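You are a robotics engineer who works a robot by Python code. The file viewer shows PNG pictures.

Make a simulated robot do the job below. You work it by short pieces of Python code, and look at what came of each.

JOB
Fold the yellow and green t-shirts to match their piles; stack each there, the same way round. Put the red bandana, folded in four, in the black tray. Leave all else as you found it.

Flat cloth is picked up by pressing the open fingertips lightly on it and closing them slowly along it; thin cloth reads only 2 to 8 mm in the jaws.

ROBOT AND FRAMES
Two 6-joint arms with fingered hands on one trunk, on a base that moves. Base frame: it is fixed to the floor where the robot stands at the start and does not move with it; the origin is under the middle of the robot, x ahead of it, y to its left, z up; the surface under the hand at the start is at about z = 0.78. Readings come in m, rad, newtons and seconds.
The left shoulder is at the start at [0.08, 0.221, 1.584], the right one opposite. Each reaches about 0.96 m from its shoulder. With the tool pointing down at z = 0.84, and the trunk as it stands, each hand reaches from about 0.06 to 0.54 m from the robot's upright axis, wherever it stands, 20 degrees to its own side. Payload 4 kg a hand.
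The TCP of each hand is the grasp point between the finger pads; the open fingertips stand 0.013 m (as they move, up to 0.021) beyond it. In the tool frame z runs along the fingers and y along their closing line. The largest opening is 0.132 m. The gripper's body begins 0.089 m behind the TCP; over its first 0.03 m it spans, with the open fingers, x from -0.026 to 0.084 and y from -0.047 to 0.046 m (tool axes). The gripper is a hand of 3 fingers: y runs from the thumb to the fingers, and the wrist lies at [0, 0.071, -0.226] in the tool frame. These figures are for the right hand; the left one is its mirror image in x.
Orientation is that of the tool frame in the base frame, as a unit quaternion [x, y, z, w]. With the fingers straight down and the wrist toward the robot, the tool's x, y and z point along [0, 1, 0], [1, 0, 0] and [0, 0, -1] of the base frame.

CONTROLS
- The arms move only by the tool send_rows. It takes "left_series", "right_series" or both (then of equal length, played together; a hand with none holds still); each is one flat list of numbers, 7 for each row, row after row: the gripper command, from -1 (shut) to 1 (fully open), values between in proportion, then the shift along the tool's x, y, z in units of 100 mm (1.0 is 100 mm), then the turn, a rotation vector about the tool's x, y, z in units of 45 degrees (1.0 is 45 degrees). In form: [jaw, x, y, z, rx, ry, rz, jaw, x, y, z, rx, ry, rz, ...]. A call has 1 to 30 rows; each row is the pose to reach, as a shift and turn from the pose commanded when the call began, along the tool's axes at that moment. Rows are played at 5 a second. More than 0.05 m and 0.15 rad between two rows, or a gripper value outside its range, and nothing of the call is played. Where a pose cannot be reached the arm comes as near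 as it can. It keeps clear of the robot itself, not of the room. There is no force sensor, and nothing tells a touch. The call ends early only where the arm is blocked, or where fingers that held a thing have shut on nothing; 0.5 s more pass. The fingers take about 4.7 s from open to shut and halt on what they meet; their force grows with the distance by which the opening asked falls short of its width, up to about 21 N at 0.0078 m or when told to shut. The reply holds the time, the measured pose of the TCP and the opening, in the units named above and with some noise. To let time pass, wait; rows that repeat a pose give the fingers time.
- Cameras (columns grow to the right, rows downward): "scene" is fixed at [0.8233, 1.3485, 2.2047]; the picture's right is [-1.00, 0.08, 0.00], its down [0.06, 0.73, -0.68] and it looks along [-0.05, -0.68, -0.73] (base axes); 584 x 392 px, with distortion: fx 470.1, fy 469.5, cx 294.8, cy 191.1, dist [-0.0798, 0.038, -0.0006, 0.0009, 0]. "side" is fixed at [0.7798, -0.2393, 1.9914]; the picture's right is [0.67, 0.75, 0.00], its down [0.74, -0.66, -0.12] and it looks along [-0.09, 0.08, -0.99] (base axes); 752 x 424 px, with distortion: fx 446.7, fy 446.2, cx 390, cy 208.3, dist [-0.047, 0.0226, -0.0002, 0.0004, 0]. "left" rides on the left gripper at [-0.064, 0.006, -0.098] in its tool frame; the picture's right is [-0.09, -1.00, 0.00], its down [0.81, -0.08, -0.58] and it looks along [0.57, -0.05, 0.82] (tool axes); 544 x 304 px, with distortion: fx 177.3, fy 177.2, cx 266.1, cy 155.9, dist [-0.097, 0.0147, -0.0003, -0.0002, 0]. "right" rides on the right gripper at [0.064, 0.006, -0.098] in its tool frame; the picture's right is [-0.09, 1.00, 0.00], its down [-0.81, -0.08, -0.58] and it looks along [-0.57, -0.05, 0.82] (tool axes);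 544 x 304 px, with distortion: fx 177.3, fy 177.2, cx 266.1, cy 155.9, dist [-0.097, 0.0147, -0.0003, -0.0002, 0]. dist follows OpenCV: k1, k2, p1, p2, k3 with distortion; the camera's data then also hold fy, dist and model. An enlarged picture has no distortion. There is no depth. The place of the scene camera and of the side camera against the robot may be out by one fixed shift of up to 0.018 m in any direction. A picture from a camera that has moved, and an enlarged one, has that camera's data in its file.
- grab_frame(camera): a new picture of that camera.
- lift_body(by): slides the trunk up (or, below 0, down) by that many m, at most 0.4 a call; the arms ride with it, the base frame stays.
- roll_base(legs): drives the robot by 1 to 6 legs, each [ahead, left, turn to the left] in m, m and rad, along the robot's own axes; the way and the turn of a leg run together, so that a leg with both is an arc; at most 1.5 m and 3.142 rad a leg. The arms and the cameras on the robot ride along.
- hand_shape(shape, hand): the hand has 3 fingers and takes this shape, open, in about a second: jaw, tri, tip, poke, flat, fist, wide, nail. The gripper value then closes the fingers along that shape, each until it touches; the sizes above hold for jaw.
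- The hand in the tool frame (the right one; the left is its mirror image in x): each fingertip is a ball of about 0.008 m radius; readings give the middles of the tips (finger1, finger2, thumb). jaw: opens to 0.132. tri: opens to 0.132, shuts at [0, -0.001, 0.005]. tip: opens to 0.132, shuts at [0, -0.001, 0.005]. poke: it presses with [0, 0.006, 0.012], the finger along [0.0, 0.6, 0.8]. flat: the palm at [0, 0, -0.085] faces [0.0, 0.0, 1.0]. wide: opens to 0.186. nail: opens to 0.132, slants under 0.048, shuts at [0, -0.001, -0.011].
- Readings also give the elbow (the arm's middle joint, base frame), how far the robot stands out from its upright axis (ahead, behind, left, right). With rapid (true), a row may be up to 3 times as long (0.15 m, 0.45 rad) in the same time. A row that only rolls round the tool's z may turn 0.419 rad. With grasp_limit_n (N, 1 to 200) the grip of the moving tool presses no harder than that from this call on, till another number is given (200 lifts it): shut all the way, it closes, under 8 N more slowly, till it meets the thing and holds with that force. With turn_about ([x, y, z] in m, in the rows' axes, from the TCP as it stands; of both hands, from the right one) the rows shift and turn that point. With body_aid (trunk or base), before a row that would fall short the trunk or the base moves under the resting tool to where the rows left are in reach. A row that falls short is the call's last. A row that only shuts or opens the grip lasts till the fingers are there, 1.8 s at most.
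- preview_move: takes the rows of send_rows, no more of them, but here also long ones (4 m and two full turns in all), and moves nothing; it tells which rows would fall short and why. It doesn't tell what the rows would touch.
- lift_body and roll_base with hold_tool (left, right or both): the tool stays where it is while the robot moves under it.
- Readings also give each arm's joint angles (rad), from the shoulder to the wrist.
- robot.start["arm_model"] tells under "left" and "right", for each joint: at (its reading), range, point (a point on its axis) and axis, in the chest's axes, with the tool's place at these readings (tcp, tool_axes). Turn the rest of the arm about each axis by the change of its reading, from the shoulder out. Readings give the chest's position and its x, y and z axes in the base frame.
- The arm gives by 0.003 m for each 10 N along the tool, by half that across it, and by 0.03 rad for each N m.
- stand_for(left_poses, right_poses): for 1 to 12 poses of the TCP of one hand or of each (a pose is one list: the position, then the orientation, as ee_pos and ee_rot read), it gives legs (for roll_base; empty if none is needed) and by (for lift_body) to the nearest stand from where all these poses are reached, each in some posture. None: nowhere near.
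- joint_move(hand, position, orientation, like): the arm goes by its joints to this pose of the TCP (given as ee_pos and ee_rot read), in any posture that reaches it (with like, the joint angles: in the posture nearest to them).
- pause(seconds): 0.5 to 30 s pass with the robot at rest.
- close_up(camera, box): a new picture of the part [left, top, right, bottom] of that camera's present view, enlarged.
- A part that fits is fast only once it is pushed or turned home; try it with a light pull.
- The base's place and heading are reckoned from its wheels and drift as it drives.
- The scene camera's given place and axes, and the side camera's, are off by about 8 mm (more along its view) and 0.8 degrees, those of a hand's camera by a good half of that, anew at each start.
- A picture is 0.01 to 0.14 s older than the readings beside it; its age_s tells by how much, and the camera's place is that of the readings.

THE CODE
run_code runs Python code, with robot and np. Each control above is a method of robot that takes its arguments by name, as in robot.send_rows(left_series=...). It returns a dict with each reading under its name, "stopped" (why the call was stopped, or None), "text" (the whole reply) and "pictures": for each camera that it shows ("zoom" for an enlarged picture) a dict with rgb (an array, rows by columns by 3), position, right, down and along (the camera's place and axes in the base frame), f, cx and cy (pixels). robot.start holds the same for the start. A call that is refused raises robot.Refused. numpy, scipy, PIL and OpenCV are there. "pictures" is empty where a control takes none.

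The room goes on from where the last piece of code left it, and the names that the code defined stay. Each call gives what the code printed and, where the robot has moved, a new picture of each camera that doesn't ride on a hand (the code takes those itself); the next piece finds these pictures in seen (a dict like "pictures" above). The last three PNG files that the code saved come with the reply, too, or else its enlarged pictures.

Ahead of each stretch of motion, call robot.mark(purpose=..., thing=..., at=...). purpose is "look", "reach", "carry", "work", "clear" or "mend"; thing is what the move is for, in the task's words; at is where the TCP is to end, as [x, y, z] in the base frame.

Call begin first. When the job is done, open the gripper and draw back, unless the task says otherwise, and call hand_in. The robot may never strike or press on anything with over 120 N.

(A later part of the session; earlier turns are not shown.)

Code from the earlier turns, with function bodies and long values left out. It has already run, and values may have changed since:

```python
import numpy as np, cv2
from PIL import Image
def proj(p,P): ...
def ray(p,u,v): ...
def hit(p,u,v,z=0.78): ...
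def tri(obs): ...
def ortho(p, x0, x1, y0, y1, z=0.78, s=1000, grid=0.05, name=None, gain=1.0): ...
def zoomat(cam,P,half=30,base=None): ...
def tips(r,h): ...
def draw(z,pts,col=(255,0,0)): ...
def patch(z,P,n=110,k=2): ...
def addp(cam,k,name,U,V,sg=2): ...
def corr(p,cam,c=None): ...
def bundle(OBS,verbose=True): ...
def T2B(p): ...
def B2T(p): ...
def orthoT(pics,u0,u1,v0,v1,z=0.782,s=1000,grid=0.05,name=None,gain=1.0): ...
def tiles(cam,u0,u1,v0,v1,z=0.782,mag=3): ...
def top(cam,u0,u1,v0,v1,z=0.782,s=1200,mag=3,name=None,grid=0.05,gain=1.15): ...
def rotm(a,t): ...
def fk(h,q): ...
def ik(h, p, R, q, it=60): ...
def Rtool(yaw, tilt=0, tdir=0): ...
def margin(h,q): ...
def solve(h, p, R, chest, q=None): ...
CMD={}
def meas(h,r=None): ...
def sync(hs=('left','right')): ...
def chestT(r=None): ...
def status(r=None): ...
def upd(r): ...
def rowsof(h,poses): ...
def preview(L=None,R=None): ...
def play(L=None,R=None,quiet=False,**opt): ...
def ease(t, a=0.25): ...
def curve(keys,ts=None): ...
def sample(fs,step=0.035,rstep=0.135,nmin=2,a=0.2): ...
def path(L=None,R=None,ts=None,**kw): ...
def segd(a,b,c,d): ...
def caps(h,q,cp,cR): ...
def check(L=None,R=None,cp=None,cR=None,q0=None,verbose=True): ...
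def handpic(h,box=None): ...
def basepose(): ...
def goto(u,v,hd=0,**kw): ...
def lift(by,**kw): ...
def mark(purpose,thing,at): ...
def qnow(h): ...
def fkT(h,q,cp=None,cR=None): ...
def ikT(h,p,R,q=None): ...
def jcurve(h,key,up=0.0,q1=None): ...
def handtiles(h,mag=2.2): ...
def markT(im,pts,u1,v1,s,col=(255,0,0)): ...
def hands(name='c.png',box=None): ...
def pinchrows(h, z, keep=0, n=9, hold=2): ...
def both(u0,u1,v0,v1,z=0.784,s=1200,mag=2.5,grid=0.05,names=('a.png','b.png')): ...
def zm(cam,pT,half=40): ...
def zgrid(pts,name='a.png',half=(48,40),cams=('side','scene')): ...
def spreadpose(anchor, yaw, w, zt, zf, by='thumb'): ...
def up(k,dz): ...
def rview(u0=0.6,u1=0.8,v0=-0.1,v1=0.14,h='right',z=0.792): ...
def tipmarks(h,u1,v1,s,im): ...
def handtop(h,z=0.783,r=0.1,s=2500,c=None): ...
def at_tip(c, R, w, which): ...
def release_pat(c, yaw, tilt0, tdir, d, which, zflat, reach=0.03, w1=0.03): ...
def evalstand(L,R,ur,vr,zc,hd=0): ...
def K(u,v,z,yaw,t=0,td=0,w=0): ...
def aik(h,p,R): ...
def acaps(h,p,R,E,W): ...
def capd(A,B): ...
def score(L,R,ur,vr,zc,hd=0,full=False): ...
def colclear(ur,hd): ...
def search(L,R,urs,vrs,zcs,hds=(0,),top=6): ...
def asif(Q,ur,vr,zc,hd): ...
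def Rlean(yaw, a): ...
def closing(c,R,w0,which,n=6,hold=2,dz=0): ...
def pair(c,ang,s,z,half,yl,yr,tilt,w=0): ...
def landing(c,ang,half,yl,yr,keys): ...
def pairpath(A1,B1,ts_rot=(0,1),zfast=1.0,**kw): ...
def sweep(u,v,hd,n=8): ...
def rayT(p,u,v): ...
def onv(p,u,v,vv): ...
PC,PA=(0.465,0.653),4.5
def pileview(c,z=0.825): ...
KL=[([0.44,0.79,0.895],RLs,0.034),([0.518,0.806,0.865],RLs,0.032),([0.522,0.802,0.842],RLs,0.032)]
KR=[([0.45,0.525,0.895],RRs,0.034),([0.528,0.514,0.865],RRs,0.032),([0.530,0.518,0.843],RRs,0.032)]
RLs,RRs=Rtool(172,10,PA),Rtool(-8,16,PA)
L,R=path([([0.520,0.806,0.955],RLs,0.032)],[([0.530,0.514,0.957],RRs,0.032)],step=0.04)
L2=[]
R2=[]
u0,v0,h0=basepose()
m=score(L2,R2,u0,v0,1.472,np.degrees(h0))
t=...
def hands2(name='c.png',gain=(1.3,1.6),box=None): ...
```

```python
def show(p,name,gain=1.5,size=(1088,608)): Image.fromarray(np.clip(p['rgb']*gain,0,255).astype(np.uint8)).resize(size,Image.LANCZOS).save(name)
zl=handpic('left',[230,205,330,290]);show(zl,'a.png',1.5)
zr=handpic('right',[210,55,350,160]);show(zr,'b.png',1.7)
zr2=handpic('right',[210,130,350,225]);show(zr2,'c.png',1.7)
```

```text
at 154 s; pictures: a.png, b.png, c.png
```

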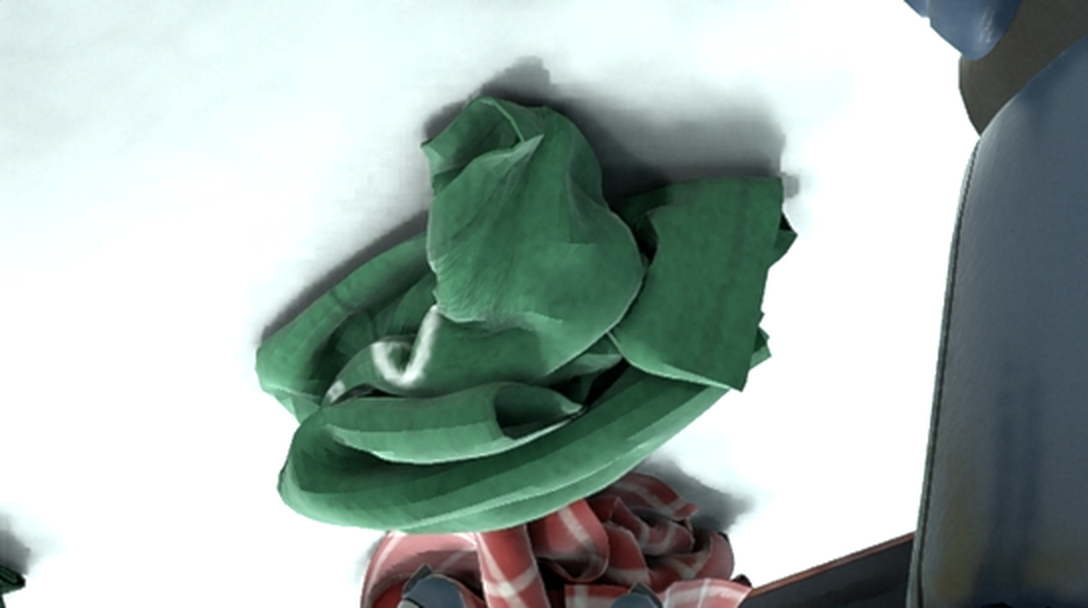

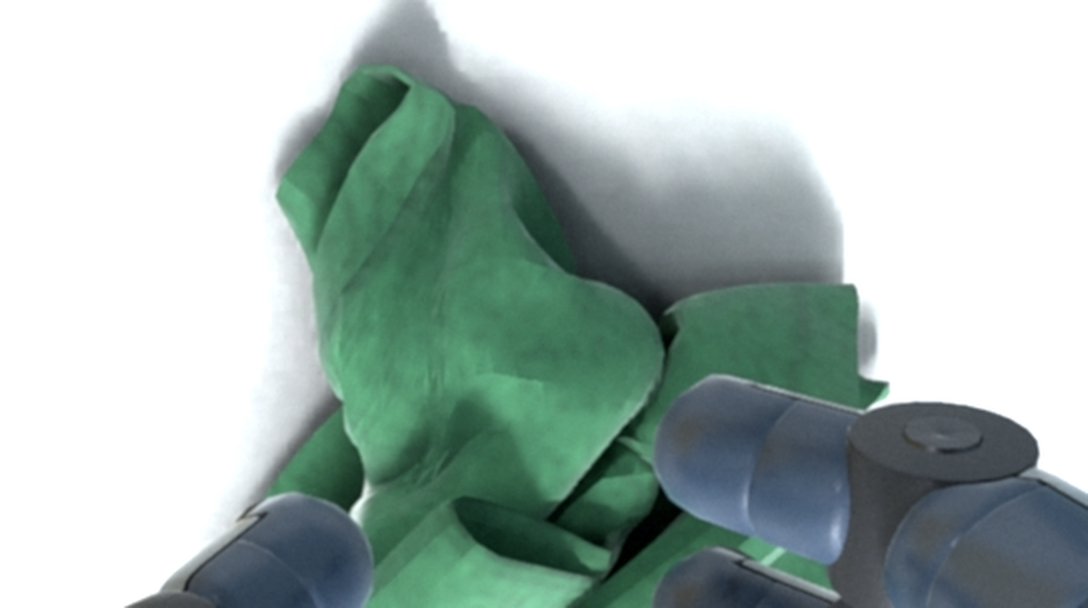

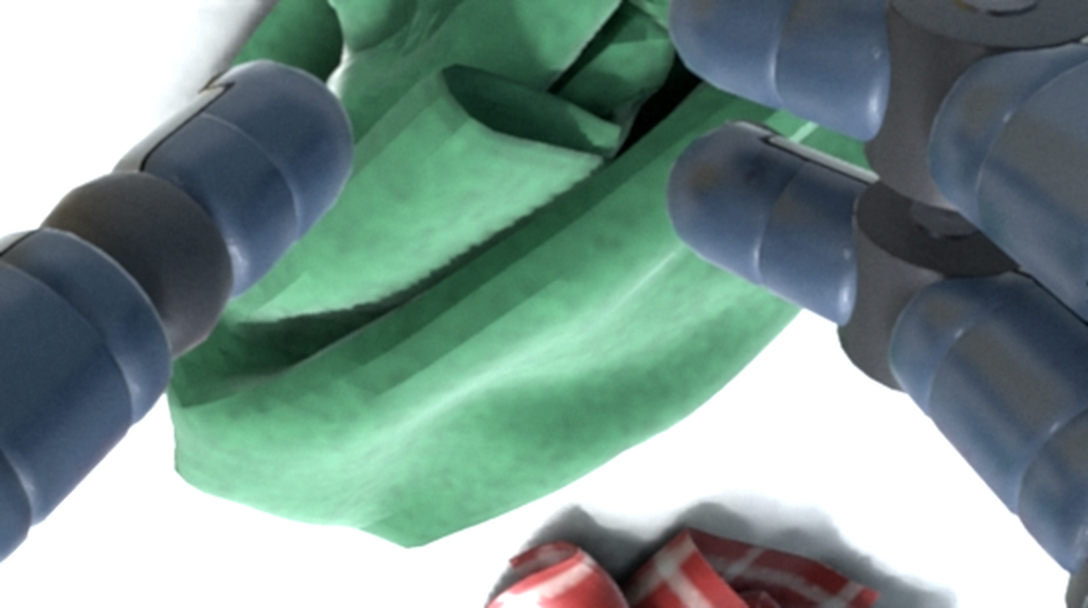

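```python
def T3(*obs): X_,e=tri(obs);return B2T(X_).round(4),np.round(e,4).tolist()
print('lip',T3((zl,242,49),(zr,192,34)))
print('left corner',T3((zl,211,72),(zr,139,97)))
print('upper lip',T3((zl,271,68),(zr,226,52)))
print('far piece corner',T3((zl,390,89),(zr,427,143)))
print('tube corner',T3((zl,248,194),(zr,226,250)))
print('hump',T3((zl,321,133),(zr,331,175)))
```

```text
lip (array([ 0.8622, -0.1312,  0.7862]), [0.0057, 0.0057])
left corner (array([ 0.833 , -0.1401,  0.7858]), [0.0018, 0.0018])
upper lip (array([ 0.872 , -0.1439,  0.7969]), [0.0024, 0.0024])
far piece corner (array([ 0.9404, -0.2385,  0.7889]), [0.0038, 0.0038])
tube corner (array([ 0.827 , -0.1967,  0.8394]), [0.0014, 0.0014])
hump (array([ 0.8834, -0.2087,  0.8147]), [0.0025, 0.0025])
at 154 s; pictures: none, as the robot has not moved
```

```python
Rg=Rtool(-8,8,0)
_,R=path(None,[([0.849,-0.156,0.86],Rtool(-8,11,0),0.055),([0.851,-0.153,0.7975],Rg,0.058)],step=0.018)
check(None,R);t=preview(None,R);print(t[:100])
if 'short' not in t:
    mark('reach','green t-shirt',[0.851,-0.153,0.7975])
    play(None,R)
    show(handpic('right',[150,60,400,200]),'b.png',1.6)
    mark('work','pinch green t-shirt',[0.851,-0.153,0.795])
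    play(None,pinchrows('right',0.7945,0,n=11))
    show(handpic('right',[150,60,400,200]),'c.png',1.6)
```

```text
n 12 {'left': 'err 0.0000 marg 9.00@None dq 0.00', 'right': 'err 0.0338 marg 0.08@(0, 4) dq 0.19'} arms 0.160 zmin 0.896 umax 0.941
right hand would fall short: row 9, 10, 11, 12 (row 9: the arm is stretched; short by 0.008 m and 0.
at 154 s; pictures: scene, side
```

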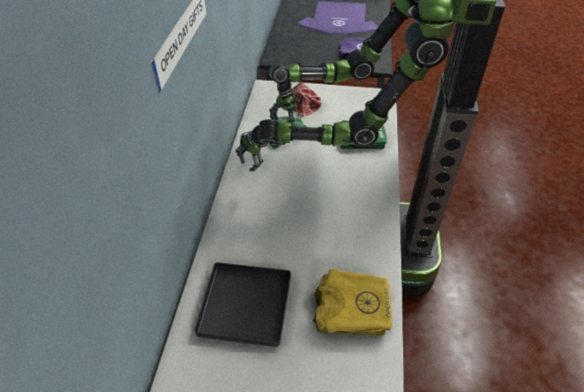

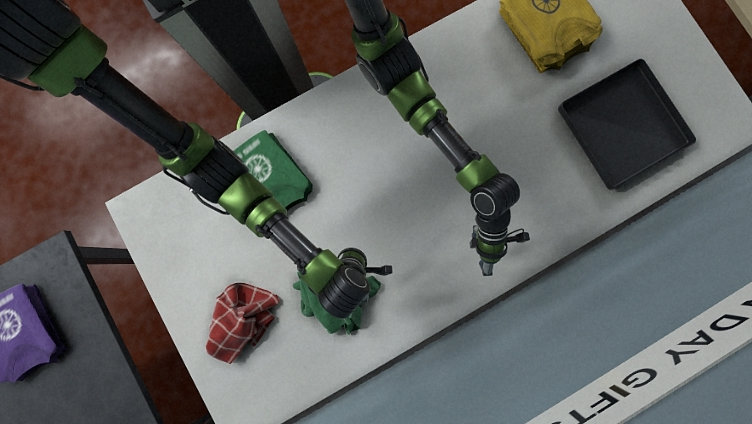

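```python
u0,v0,h0=basepose()
for yaw,tl,td in[(-20,15,20),(-20,20,40),(-25,20,45),(-30,18,40),(-15,20,20)]:
    Rg=Rtool(yaw,tl,td);p=np.array([0.851,-0.153,0.798]);print(yaw,tl,td,score(None,[(p,Rg,0)],u0,v0,1.472,np.degrees(h0))[0],[(p+Rg@t_)[2].round(3) for t_ in([0.012,0.037,0.005],[-0.012,0.037,0.005],[0,-0.038,0.004])])
```

```text
-20 15 20 -0.01407524082037065 [np.float64(0.803), np.float64(0.799), np.float64(0.787)]
-20 20 40 0.005512553949891585 [np.float64(0.803), np.float64(0.796), np.float64(0.788)]
-25 20 45 -0.009013817631691956 [np.float64(0.801), np.float64(0.794), np.float64(0.79)]
-30 18 40 -0.0009363152122351948 [np.float64(0.801), np.float64(0.794), np.float64(0.79)]
-15 20 20 0.12716131405190156 [np.float64(0.806), np.float64(0.801), np.float64(0.784)]
at 154 s; pictures: none, as the robot has not moved
```

```python
Rg=Rtool(-12,7,10)
_,R=path(None,[([0.851,-0.153,0.865],Rg,0.058)],step=0.018,nmin=5)
check(None,R);t=preview(None,R);print(t[:100]);print(score(None,[(np.array([0.851,-0.153,0.7955]),Rg,0)],u0,v0,1.407,np.degrees(h0)))
if 'short' not in t:
    mark('reach','green t-shirt',[0.851,-0.153,0.80])
    play(None,R,quiet=True);lift(-0.065);CMD['right'][2]=0.058
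    show(handpic('right',[150,60,400,200]),'b.png',1.6)
    mark('work','pinch green t-shirt',[0.851,-0.153,0.796])
    play(None,pinchrows('right',0.7965,0,n=11))
    show(handpic('right',[150,60,400,200]),'c.png',1.6)
```

```text
n 5 {'left': 'err 0.0000 marg 9.00@None dq 0.00', 'right': 'err 0.0001 marg 0.08@(0, 4) dq 0.23'} arms 0.160 zmin 0.944 umax 0.948
every row is in reach
right fingertips at the last pose, as now bent (base frame): [[0.828, -0.325, 
(0.021654805410500244, 9.0)
t=157.3 stopped: None chest [ 0.23  -0.13   1.407] hd 0.6
  left [0.9118 0.1249 0.847 ] err [0. 0. 0.] rot 0.000 w 0.034 tips [[-0.0117, 0.0245, 0.0052], [0.012, 0.0247, 0.0049], [0.0, -0.0256, 0.0042]] q [0.14, 0.35, 1.3, 0.53, -0.94, 2.37]
  right [ 0.8507 -0.153   0.7999] err [0. 0. 0.] rot 0.000 w 0.0578 tips [[0.0122, 0.0372, 0.0052], [-0.0117, 0.0365, 0.0051], [-0.0004, -0.0379, 0.0034]] q [-0.29, 0.78, 0.5, 0.31, -1.78, 0.48]
t=161.0 stopped: None chest [ 0.231 -0.13   1.407] hd 0.6
  left [0.912  0.1249 0.8467] err [ 0.2  0.  -0.3] rot 0.000 w 0.034 tips [[-0.0117, 0.0245, 0.0052], [0.012, 0.0247, 0.0049], [0.0, -0.0256, 0.0042]] q [0.14, 0.35, 1.3, 0.53, -0.94, 2.37]
  right [ 0.8509 -0.1529  0.7963] err [ 0.2  0.  -0.2] rot 0.003 w 0.0105 tips [[0.0113, 0.008, 0.0025], [-0.0119, 0.0092, 0.0046], [-0.0001, -0.0074, 0.0006]] q [-0.29, 0.8, 0.46, 0.31, -1.75, 0.47]
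at 161 s; pictures: scene, side, b.png, c.png
```

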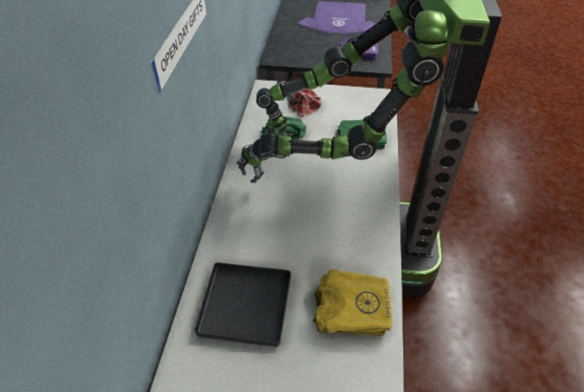

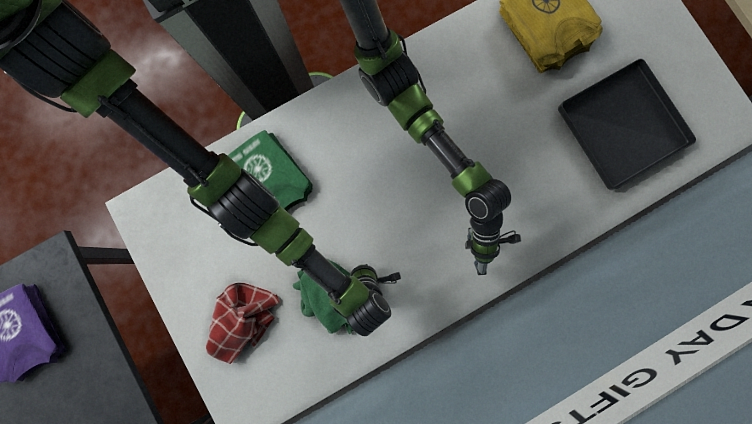

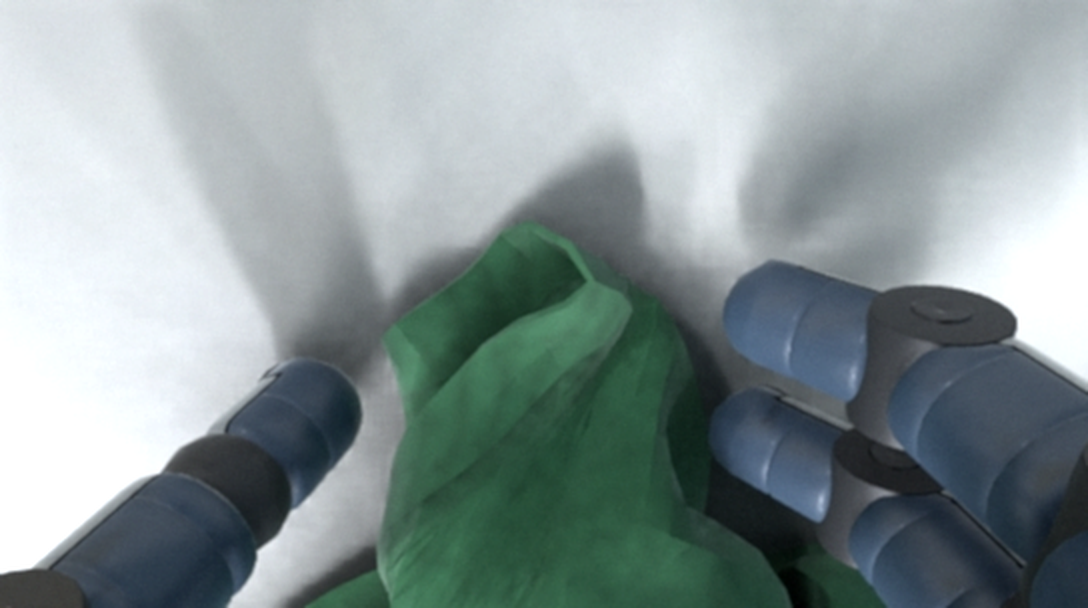

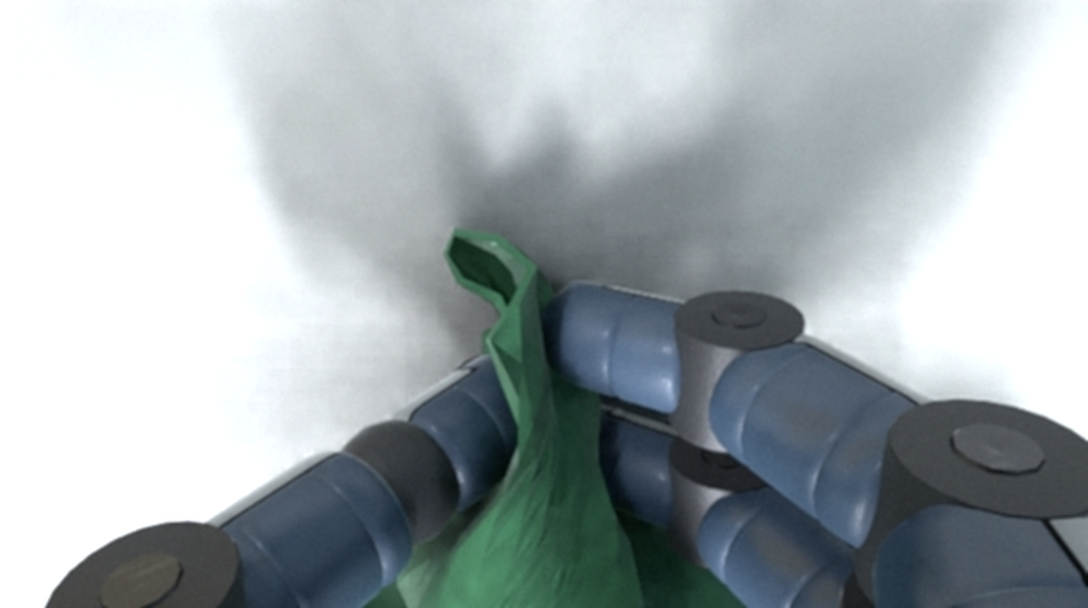

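```python
mark('carry','green t-shirt',[0.72,-0.02,1.38])
lift(0.17);CMD['right'][2]=0;CMD['left'][2]=0.034
KL=[([0.78,0.27,1.05],Rtool(120,30,-10),0.045),([0.66,0.27,1.12],Rtool(50,72,-45),0.06)]
KR=[([0.81,-0.12,1.17],Rtool(-45,45,15),0),([0.74,-0.03,1.38],Rtool(-68,80,22),0)]
L,R=path(KL,KR,ts=[0,1,2],step=0.035)
check(L,R);t=preview(L,R);print(t[:200])
if 'short' not in t:
    play(L,R)
```

```text
t=164.1 stopped: None chest [ 0.232 -0.13   1.577] hd 0.6
  left [0.912  0.1249 1.016 ] err [0. 0. 0.] rot 0.000 w 0.034 tips [[-0.0117, 0.0245, 0.0052], [0.012, 0.0247, 0.0049], [0.0, -0.0256, 0.0042]] q [0.14, 0.35, 1.3, 0.53, -0.94, 2.38]
  right [ 0.8517 -0.1529  0.9657] err [0. 0. 0.] rot 0.000 w 0.0099 tips [[0.0113, 0.008, 0.0025], [-0.0119, 0.0092, 0.0046], [0.0001, -0.0065, 0.0011]] q [-0.29, 0.79, 0.46, 0.31, -1.76, 0.47]
n 25 {'left': 'err 0.2001 marg 0.00@(17, 4) dq 0.14', 'right': 'err 0.0001 marg 0.10@(5, 4) dq 0.17'} arms 0.162 zmin 1.047 umax 0.947
left hand would fall short: row 18, 19, 20, 21, 22, 23, 24, 25 (row 18: joint 5 at its end (1 is at the shoulder); short by 0.005 m and 0.035 rad; the last pose is in reach with the trunk moved by -0.
at 165 s; pictures: scene, side
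```

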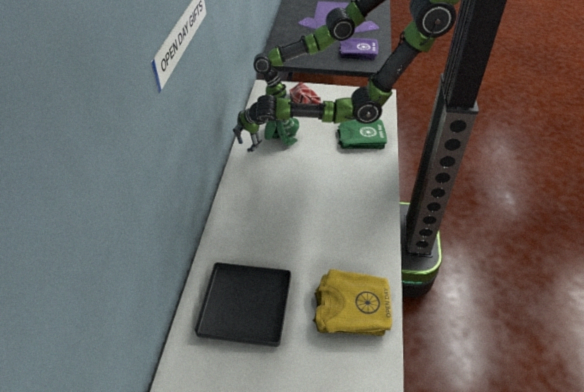

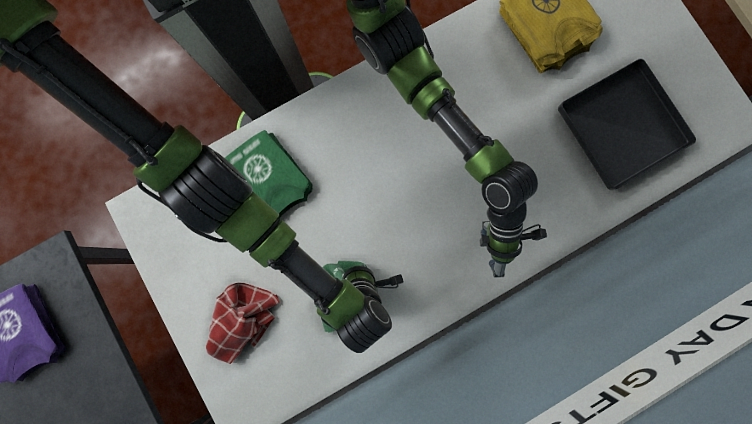

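```python
KL=[([0.80,0.19,1.04],Rtool(125,30,-5),0.045),([0.68,0.20,1.08],Rtool(85,50,-20),0.06)]
L,R=path(KL,KR,ts=[0,1,2],step=0.035)
check(L,R);t=preview(L,R);print(t[:200])
def hang(c,half=(110,110),name='a.png',gain=1.5):
    z1=zm('scene',c,half[1]);show(z1,name,gain,(1168,784));return z1
if 'short' not in t:
    play(L,R)
    z1=hang([0.74,-0.03,1.1]);_=hands2()
```

```text
n 18 {'left': 'err 0.0000 marg 0.09@(17, 4) dq 0.13', 'right': 'err 0.0001 marg 0.10@(3, 4) dq 0.24'} arms 0.161 zmin 1.048 umax 0.946
every row is in reach
left fingertips at the last pose, as now bent (base frame): [[0.726, 0.073, 1.081], [0.71, 0.076, 1.063], [0.699, 0.029, 1.083]]
right fingertips at the last pose, as now bent (b
t=169.6 stopped: None chest [ 0.228 -0.13   1.577] hd 0.6
  left [0.6803 0.2001 1.0807] err [0.3 0.1 0.7] rot 0.002 w 0.0587 tips [[-0.0118, 0.0368, 0.0059], [0.0114, 0.037, 0.0057], [0.0003, -0.0382, 0.0028]] q [0.8, -0.15, 1.87, 1.23, -1.92, 0.67]
  right [ 0.7367 -0.0302  1.3809] err [-3.3 -0.2  0.9] rot 0.002 w 0.0092 tips [[0.0113, 0.008, 0.0025], [-0.0119, 0.0092, 0.0046], [0.0003, -0.006, 0.0003]] q [-0.59, -0.01, 2.38, 0.57, -1.03, 1.29]
at 171 s; pictures: scene, side, a.png, c.png
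```

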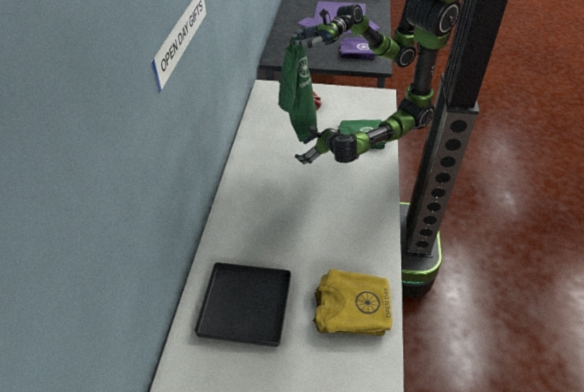

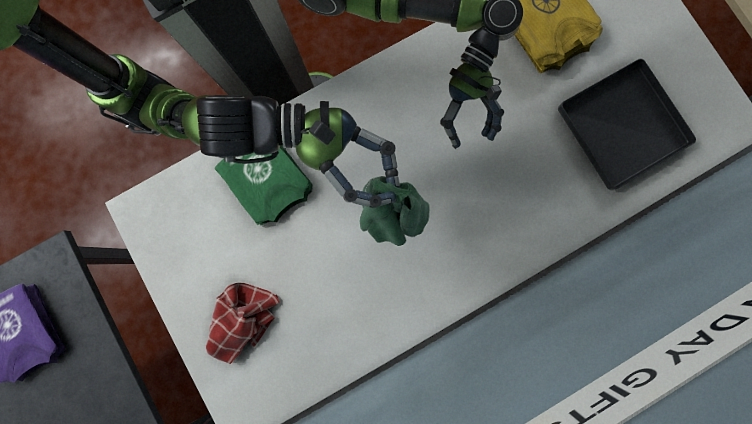

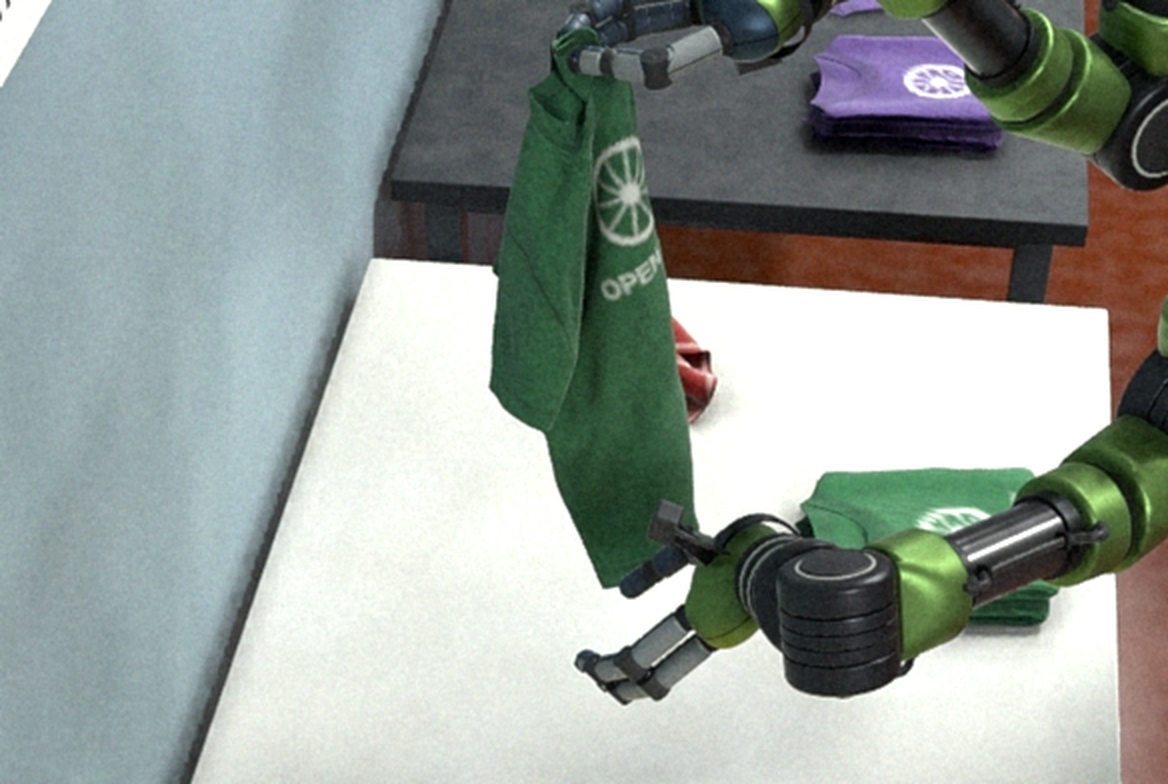

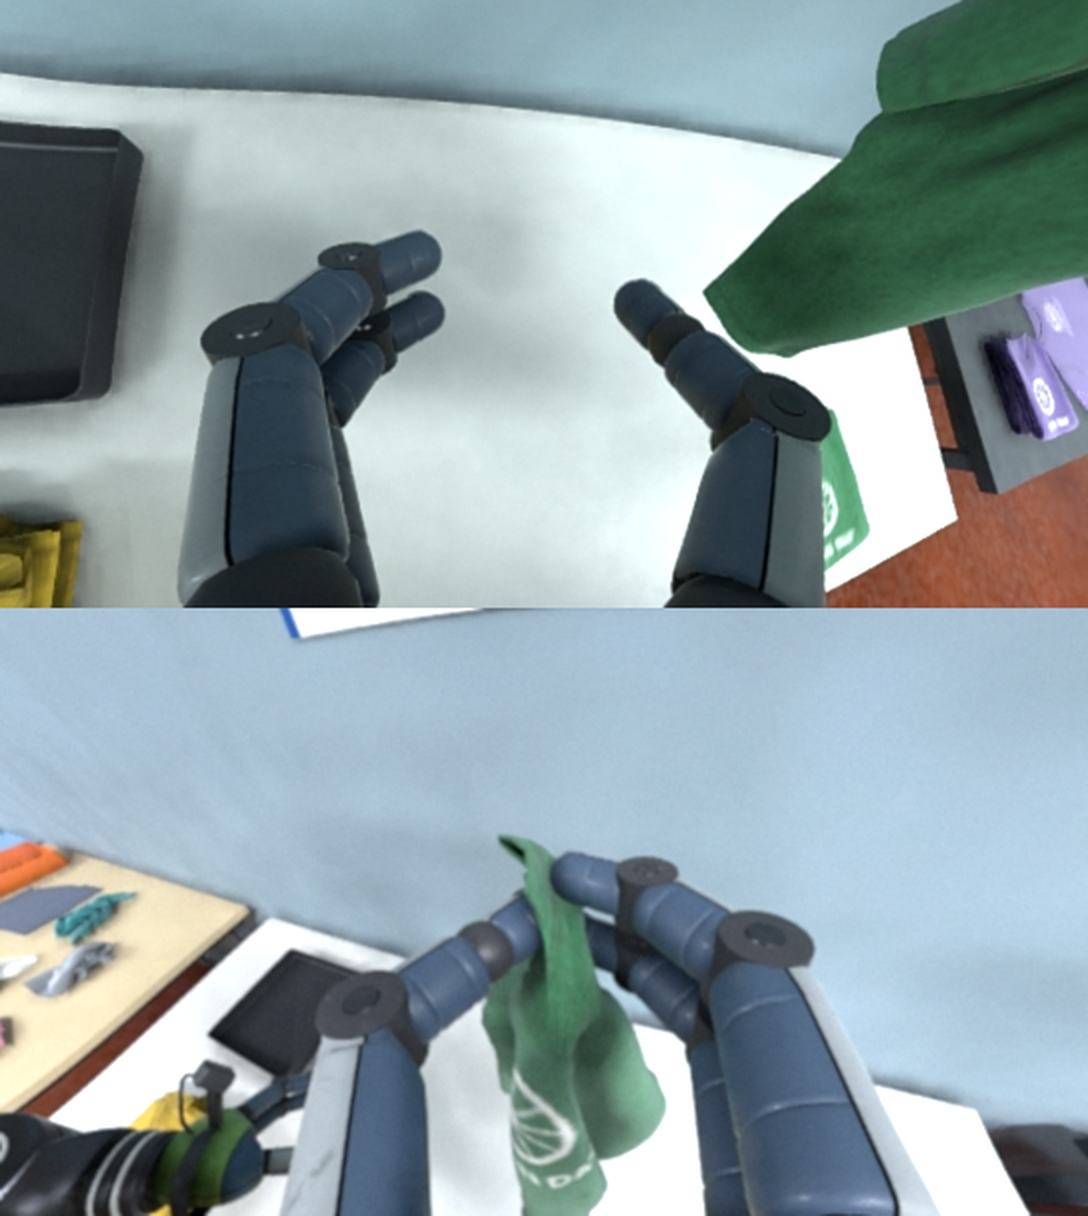

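```python
zsA=zm('scene',[0.76,-0.02,1.22],68);show(zsA,'a.png',2.0,(1168,784))
zsB=zm('side',[0.76,-0.03,1.2],70);show(zsB,'b.png',2.0,(1128,632))
zlA=handpic('left',[344,0,544,112]);show(zlA,'c.png',2.0)
```

```text
at 171 s; pictures: a.png, b.png, c.png
```

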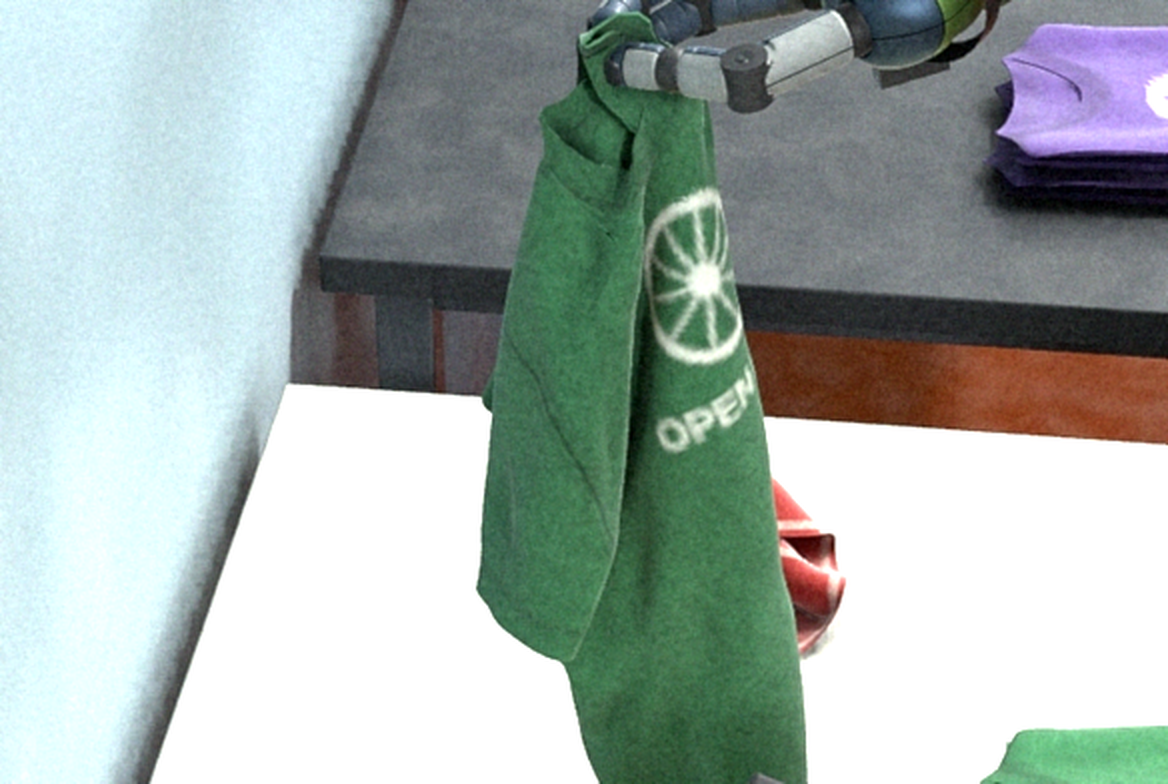

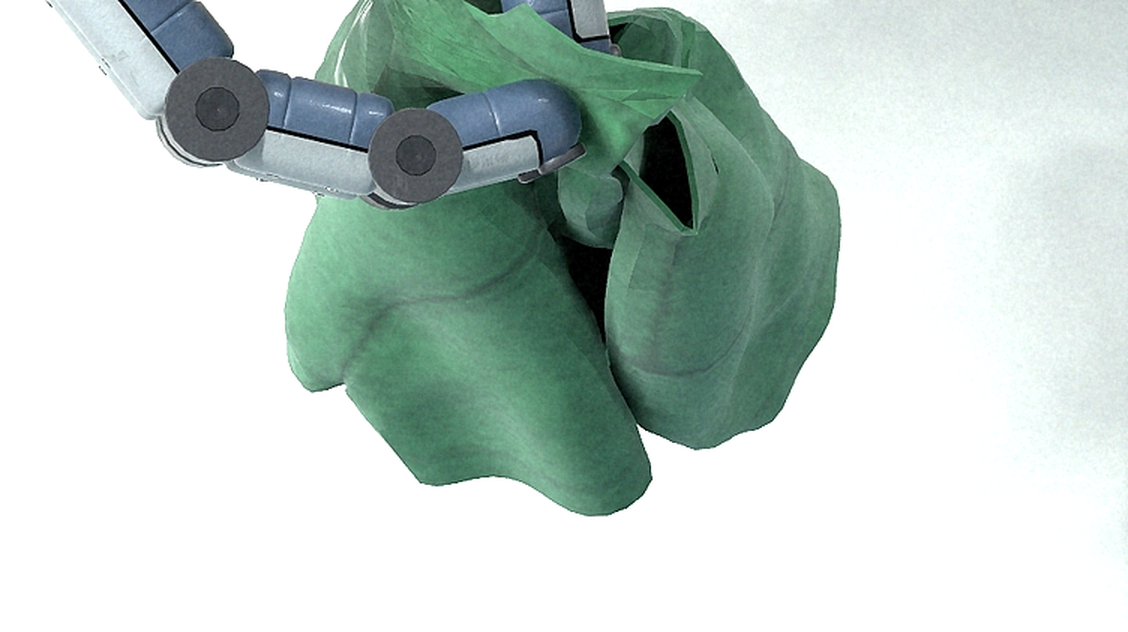

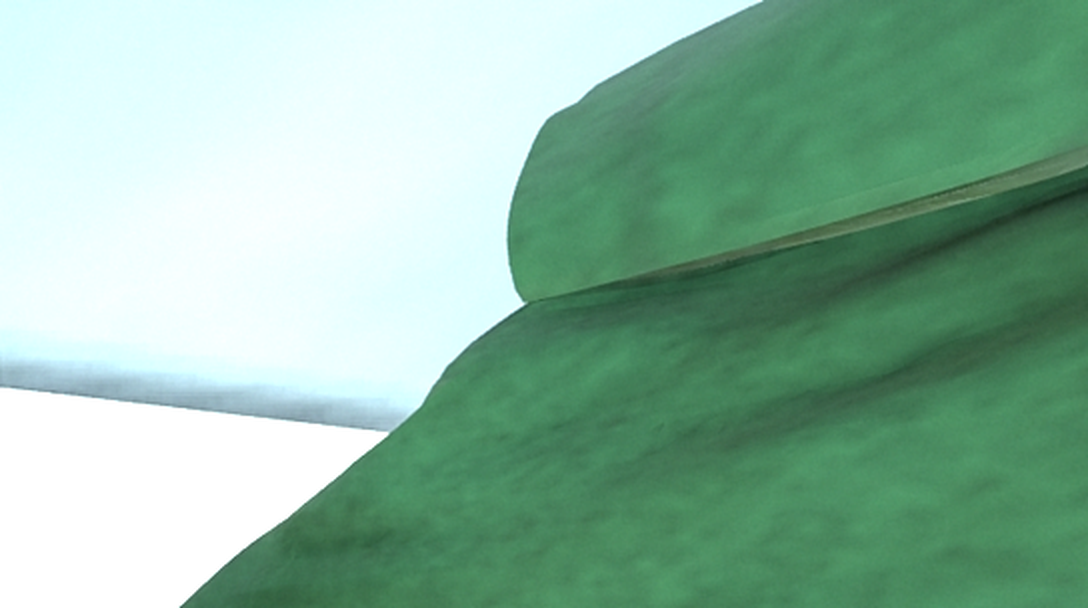

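```python
VG=0.19
KR=[K(0.885,VG,1.30,-68,78,20),K(0.85,VG,1.23,-68,72,20),K(0.75,VG,1.12,-68,58,20),K(0.60,VG,0.965,-68,42,20),K(0.48,VG,0.85,-68,30,20),K(0.44,VG,0.812,-68,28,20)]
res=search(None,KR,[0.1,0.14,0.18,0.22],[0.15,0.19,0.23],[1.45,1.51,1.577],top=8)
for r in score(None,KR,0.16,0.19,1.577,0,full=True): print(r)
```

```text
[0.281, 0.281, 9.0, 0.1, 0.15, 1.577, 0.0]
[0.265, 0.265, 9.0, 0.14, 0.15, 1.577, 0.0]
[0.26, 0.26, 9.0, 0.1, 0.15, 1.51, 0.0]
[0.248, 0.248, 9.0, 0.1, 0.19, 1.577, 0.0]
[0.241, 0.241, 9.0, 0.1, 0.19, 1.51, 0.0]
[0.237, 0.237, 9.0, 0.18, 0.15, 1.577, 0.0]
[0.228, 0.228, 9.0, 0.14, 0.19, 1.577, 0.0]
[0.22, 0.22, 9.0, 0.18, 0.19, 1.577, 0.0]
[(0.3, [-0.16, 0.3, 1.72, 1.06, -1.08, 0.76])]
[(0.29, [-0.18, 0.2, 1.73, 1.03, -1.08, 0.77])]
[(0.25, [-0.24, -0.03, 1.82, 0.92, -1.1, 0.9])]
[(0.22, [-0.39, -0.29, 1.75, 0.87, -0.96, 0.96])]
[(0.31, [-0.61, -0.37, 1.54, 0.9, -0.74, 1.05])]
[(0.36, [-0.73, -0.38, 1.43, 0.97, -0.61, 1.03])]
at 171 s; pictures: none, as the robot has not moved
```

```python
lp=handpic('left');hb=T3((z1,300,293),(lp,353,146));print(hb)
drop=1.381-hb[0][2];print('drop',drop)
mark('carry','green t-shirt',[0.44,VG,0.812])
goto(0.18,0.17,0);CMD['right'][2]=0;CMD['left'][2]=0.06
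zt0=0.78+drop
KR=[K(0.80,VG+0.03,zt0+0.09,-70,79,18),K(0.875,VG,zt0+0.03,-72,78,16),K(0.85,VG,zt0-0.02,-72,72,16),K(0.75,VG,zt0-0.115,-72,58,16),K(0.60,VG,zt0-0.265,-72,42,16),K(0.48,VG,0.865,-72,30,16),K(0.435,VG,0.825,-72,28,16)]
_,R=path(None,KR,step=0.03)
check(None,R);t=preview(None,R);print(t[:200])
if 'short' not in t:
    play(None,R)
    _=top('side',0.35,1.0,-0.15,0.55,z=0.79,s=1400,mag=2.5,name='a.png',gain=1.6);_=top('scene',0.35,1.0,-0.15,0.55,z=0.79,s=1400,mag=3,name='b.png',gain=1.6)
```

```text
(array([ 0.7347, -0.0867,  0.8645]), [0.0001, 0.0001])
drop 0.5165
base [0.1759 0.1667 0.0014]
t=174.0 stopped: None chest [0.178 0.169 1.577] hd 0.1
  left [0.632  0.4955 1.0805] err [0. 0. 0.] rot 0.000 w 0.0587 tips [[-0.0118, 0.0368, 0.0059], [0.0114, 0.037, 0.0057], [0.0003, -0.0382, 0.0028]] q [0.8, -0.15, 1.87, 1.23, -1.92, 0.67]
  right [0.6879 0.2643 1.3803] err [0. 0. 0.] rot 0.000 w 0.0092 tips [[0.0113, 0.008, 0.0025], [-0.0119, 0.0092, 0.0046], [0.0003, -0.006, 0.0003]] q [-0.59, -0.01, 2.38, 0.58, -1.03, 1.29]
n 50 {'left': 'err 0.0000 marg 9.00@None dq 0.00', 'right': 'err 0.0002 marg 0.20@(0, 2) dq 0.08'} arms 0.224 zmin 0.889 umax 0.905
every row is in reach
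right fingertips at the last pose, as now bent (base frame): [[0.478, 0.09, 0.828], [0.457, 0.087, 0.816], [0.464, 0.103, 0.825]]
t=186.6 stopped: None chest [0.177 0.168 1.577] hd 0.1
  left [0.6317 0.4953 1.0806] err [-0.3 -0.3  0.1] rot 0.000 w 0.0587 tips [[-0.0118, 0.0368, 0.0059], [0.0114, 0.037, 0.0057], [0.0003, -0.0382, 0.0028]] q [0.8, -0.15, 1.87, 1.22, -1.92, 0.67]
  right [0.4344 0.1918 0.825 ] err [-0.6  1.8 -0. ] rot 0.005 w 0.009 tips [[0.0113, 0.008, 0.0025], [-0.0119, 0.0092, 0.0046], [0.0003, -0.006, 0.0003]] q [-0.99, -0.4, 1.49, 0.73, -0.41, 1.49]
at 187 s; pictures: scene, side, a.png, b.png
```

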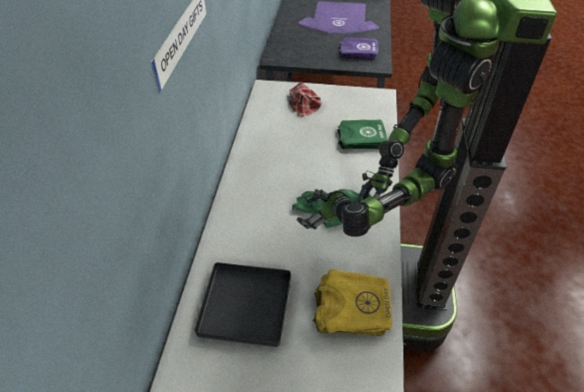

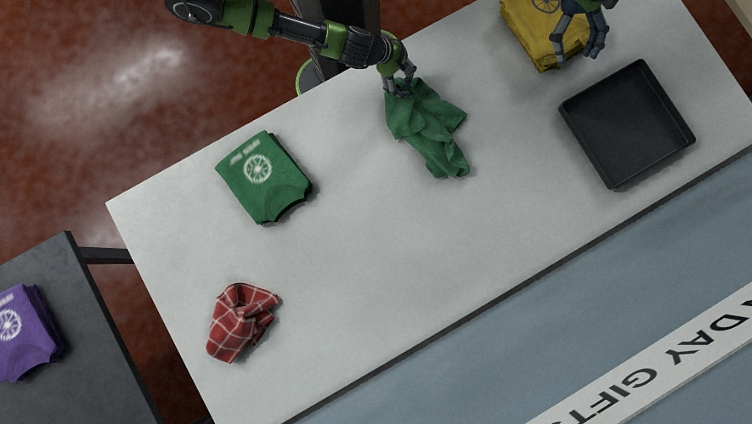

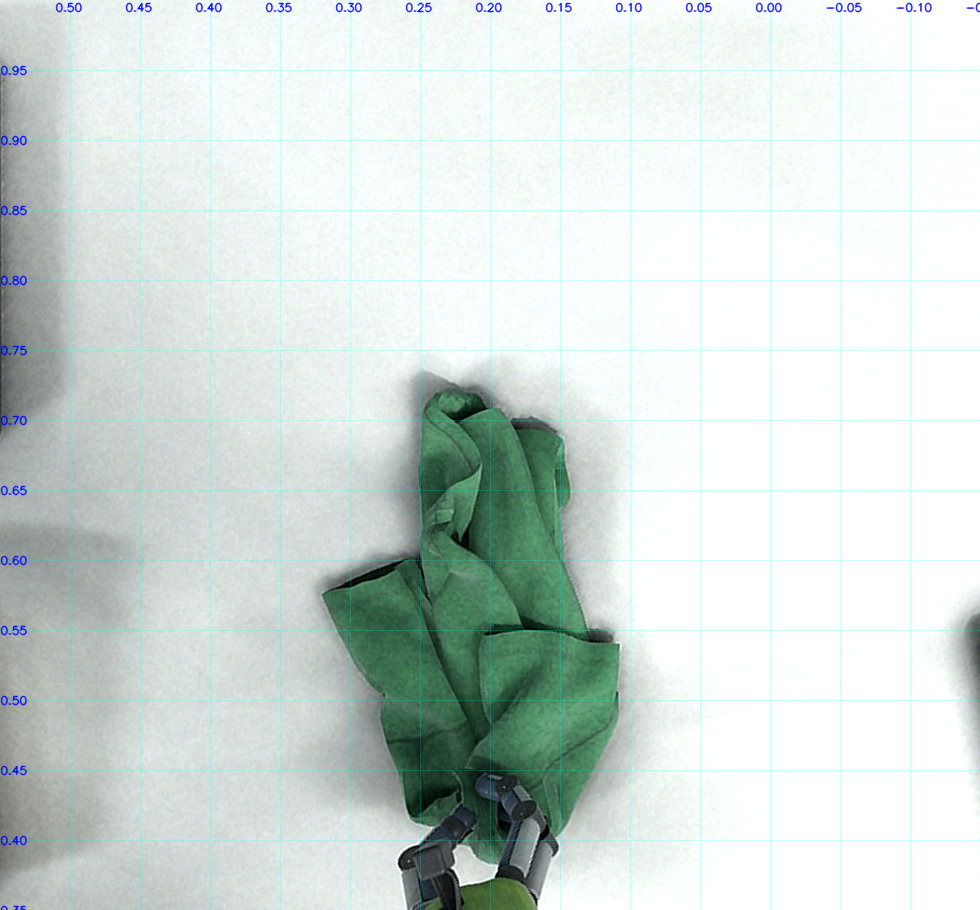

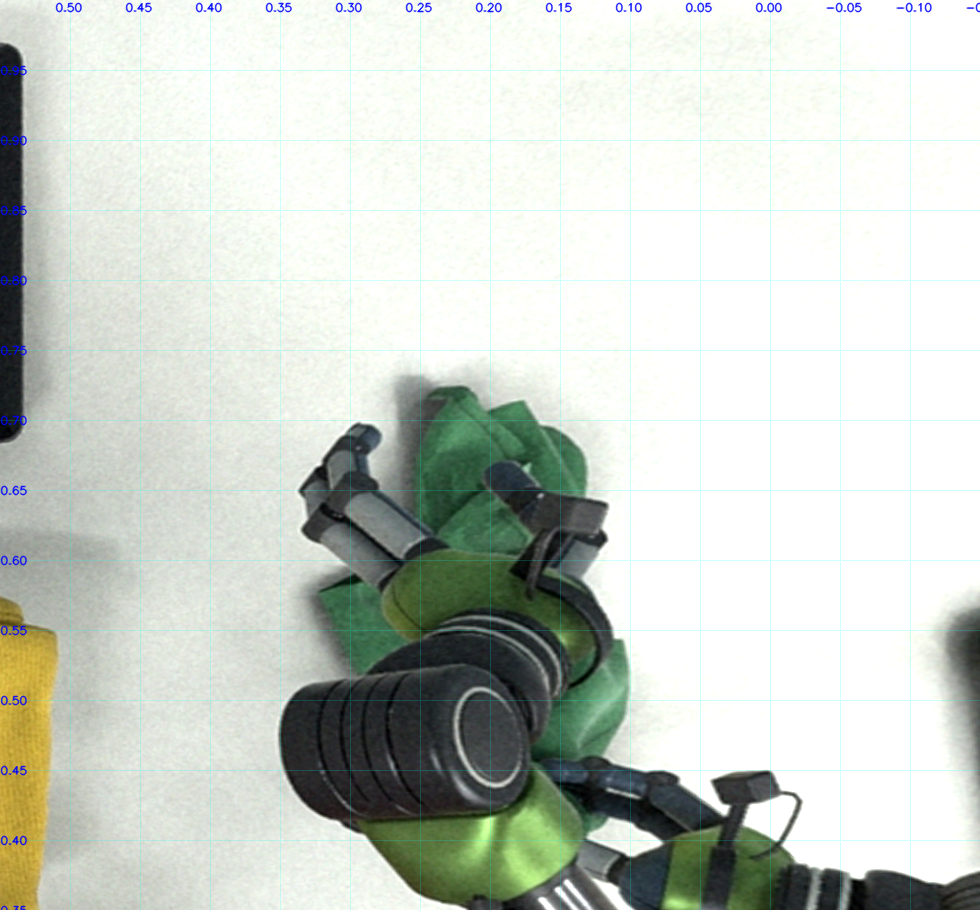

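```python
_=top('side',0.36,0.66,0.07,0.37,z=0.80,s=3300,mag=5,name='a.png',grid=0.02,gain=1.9)
z=zm('scene',[0.52,0.2,0.8],42);show(z,'b.png',1.8,(1168,784))
_=hands2(gain=(1.6,1.9))
```

```text
at 187 s; pictures: a.png, b.png, c.png
```

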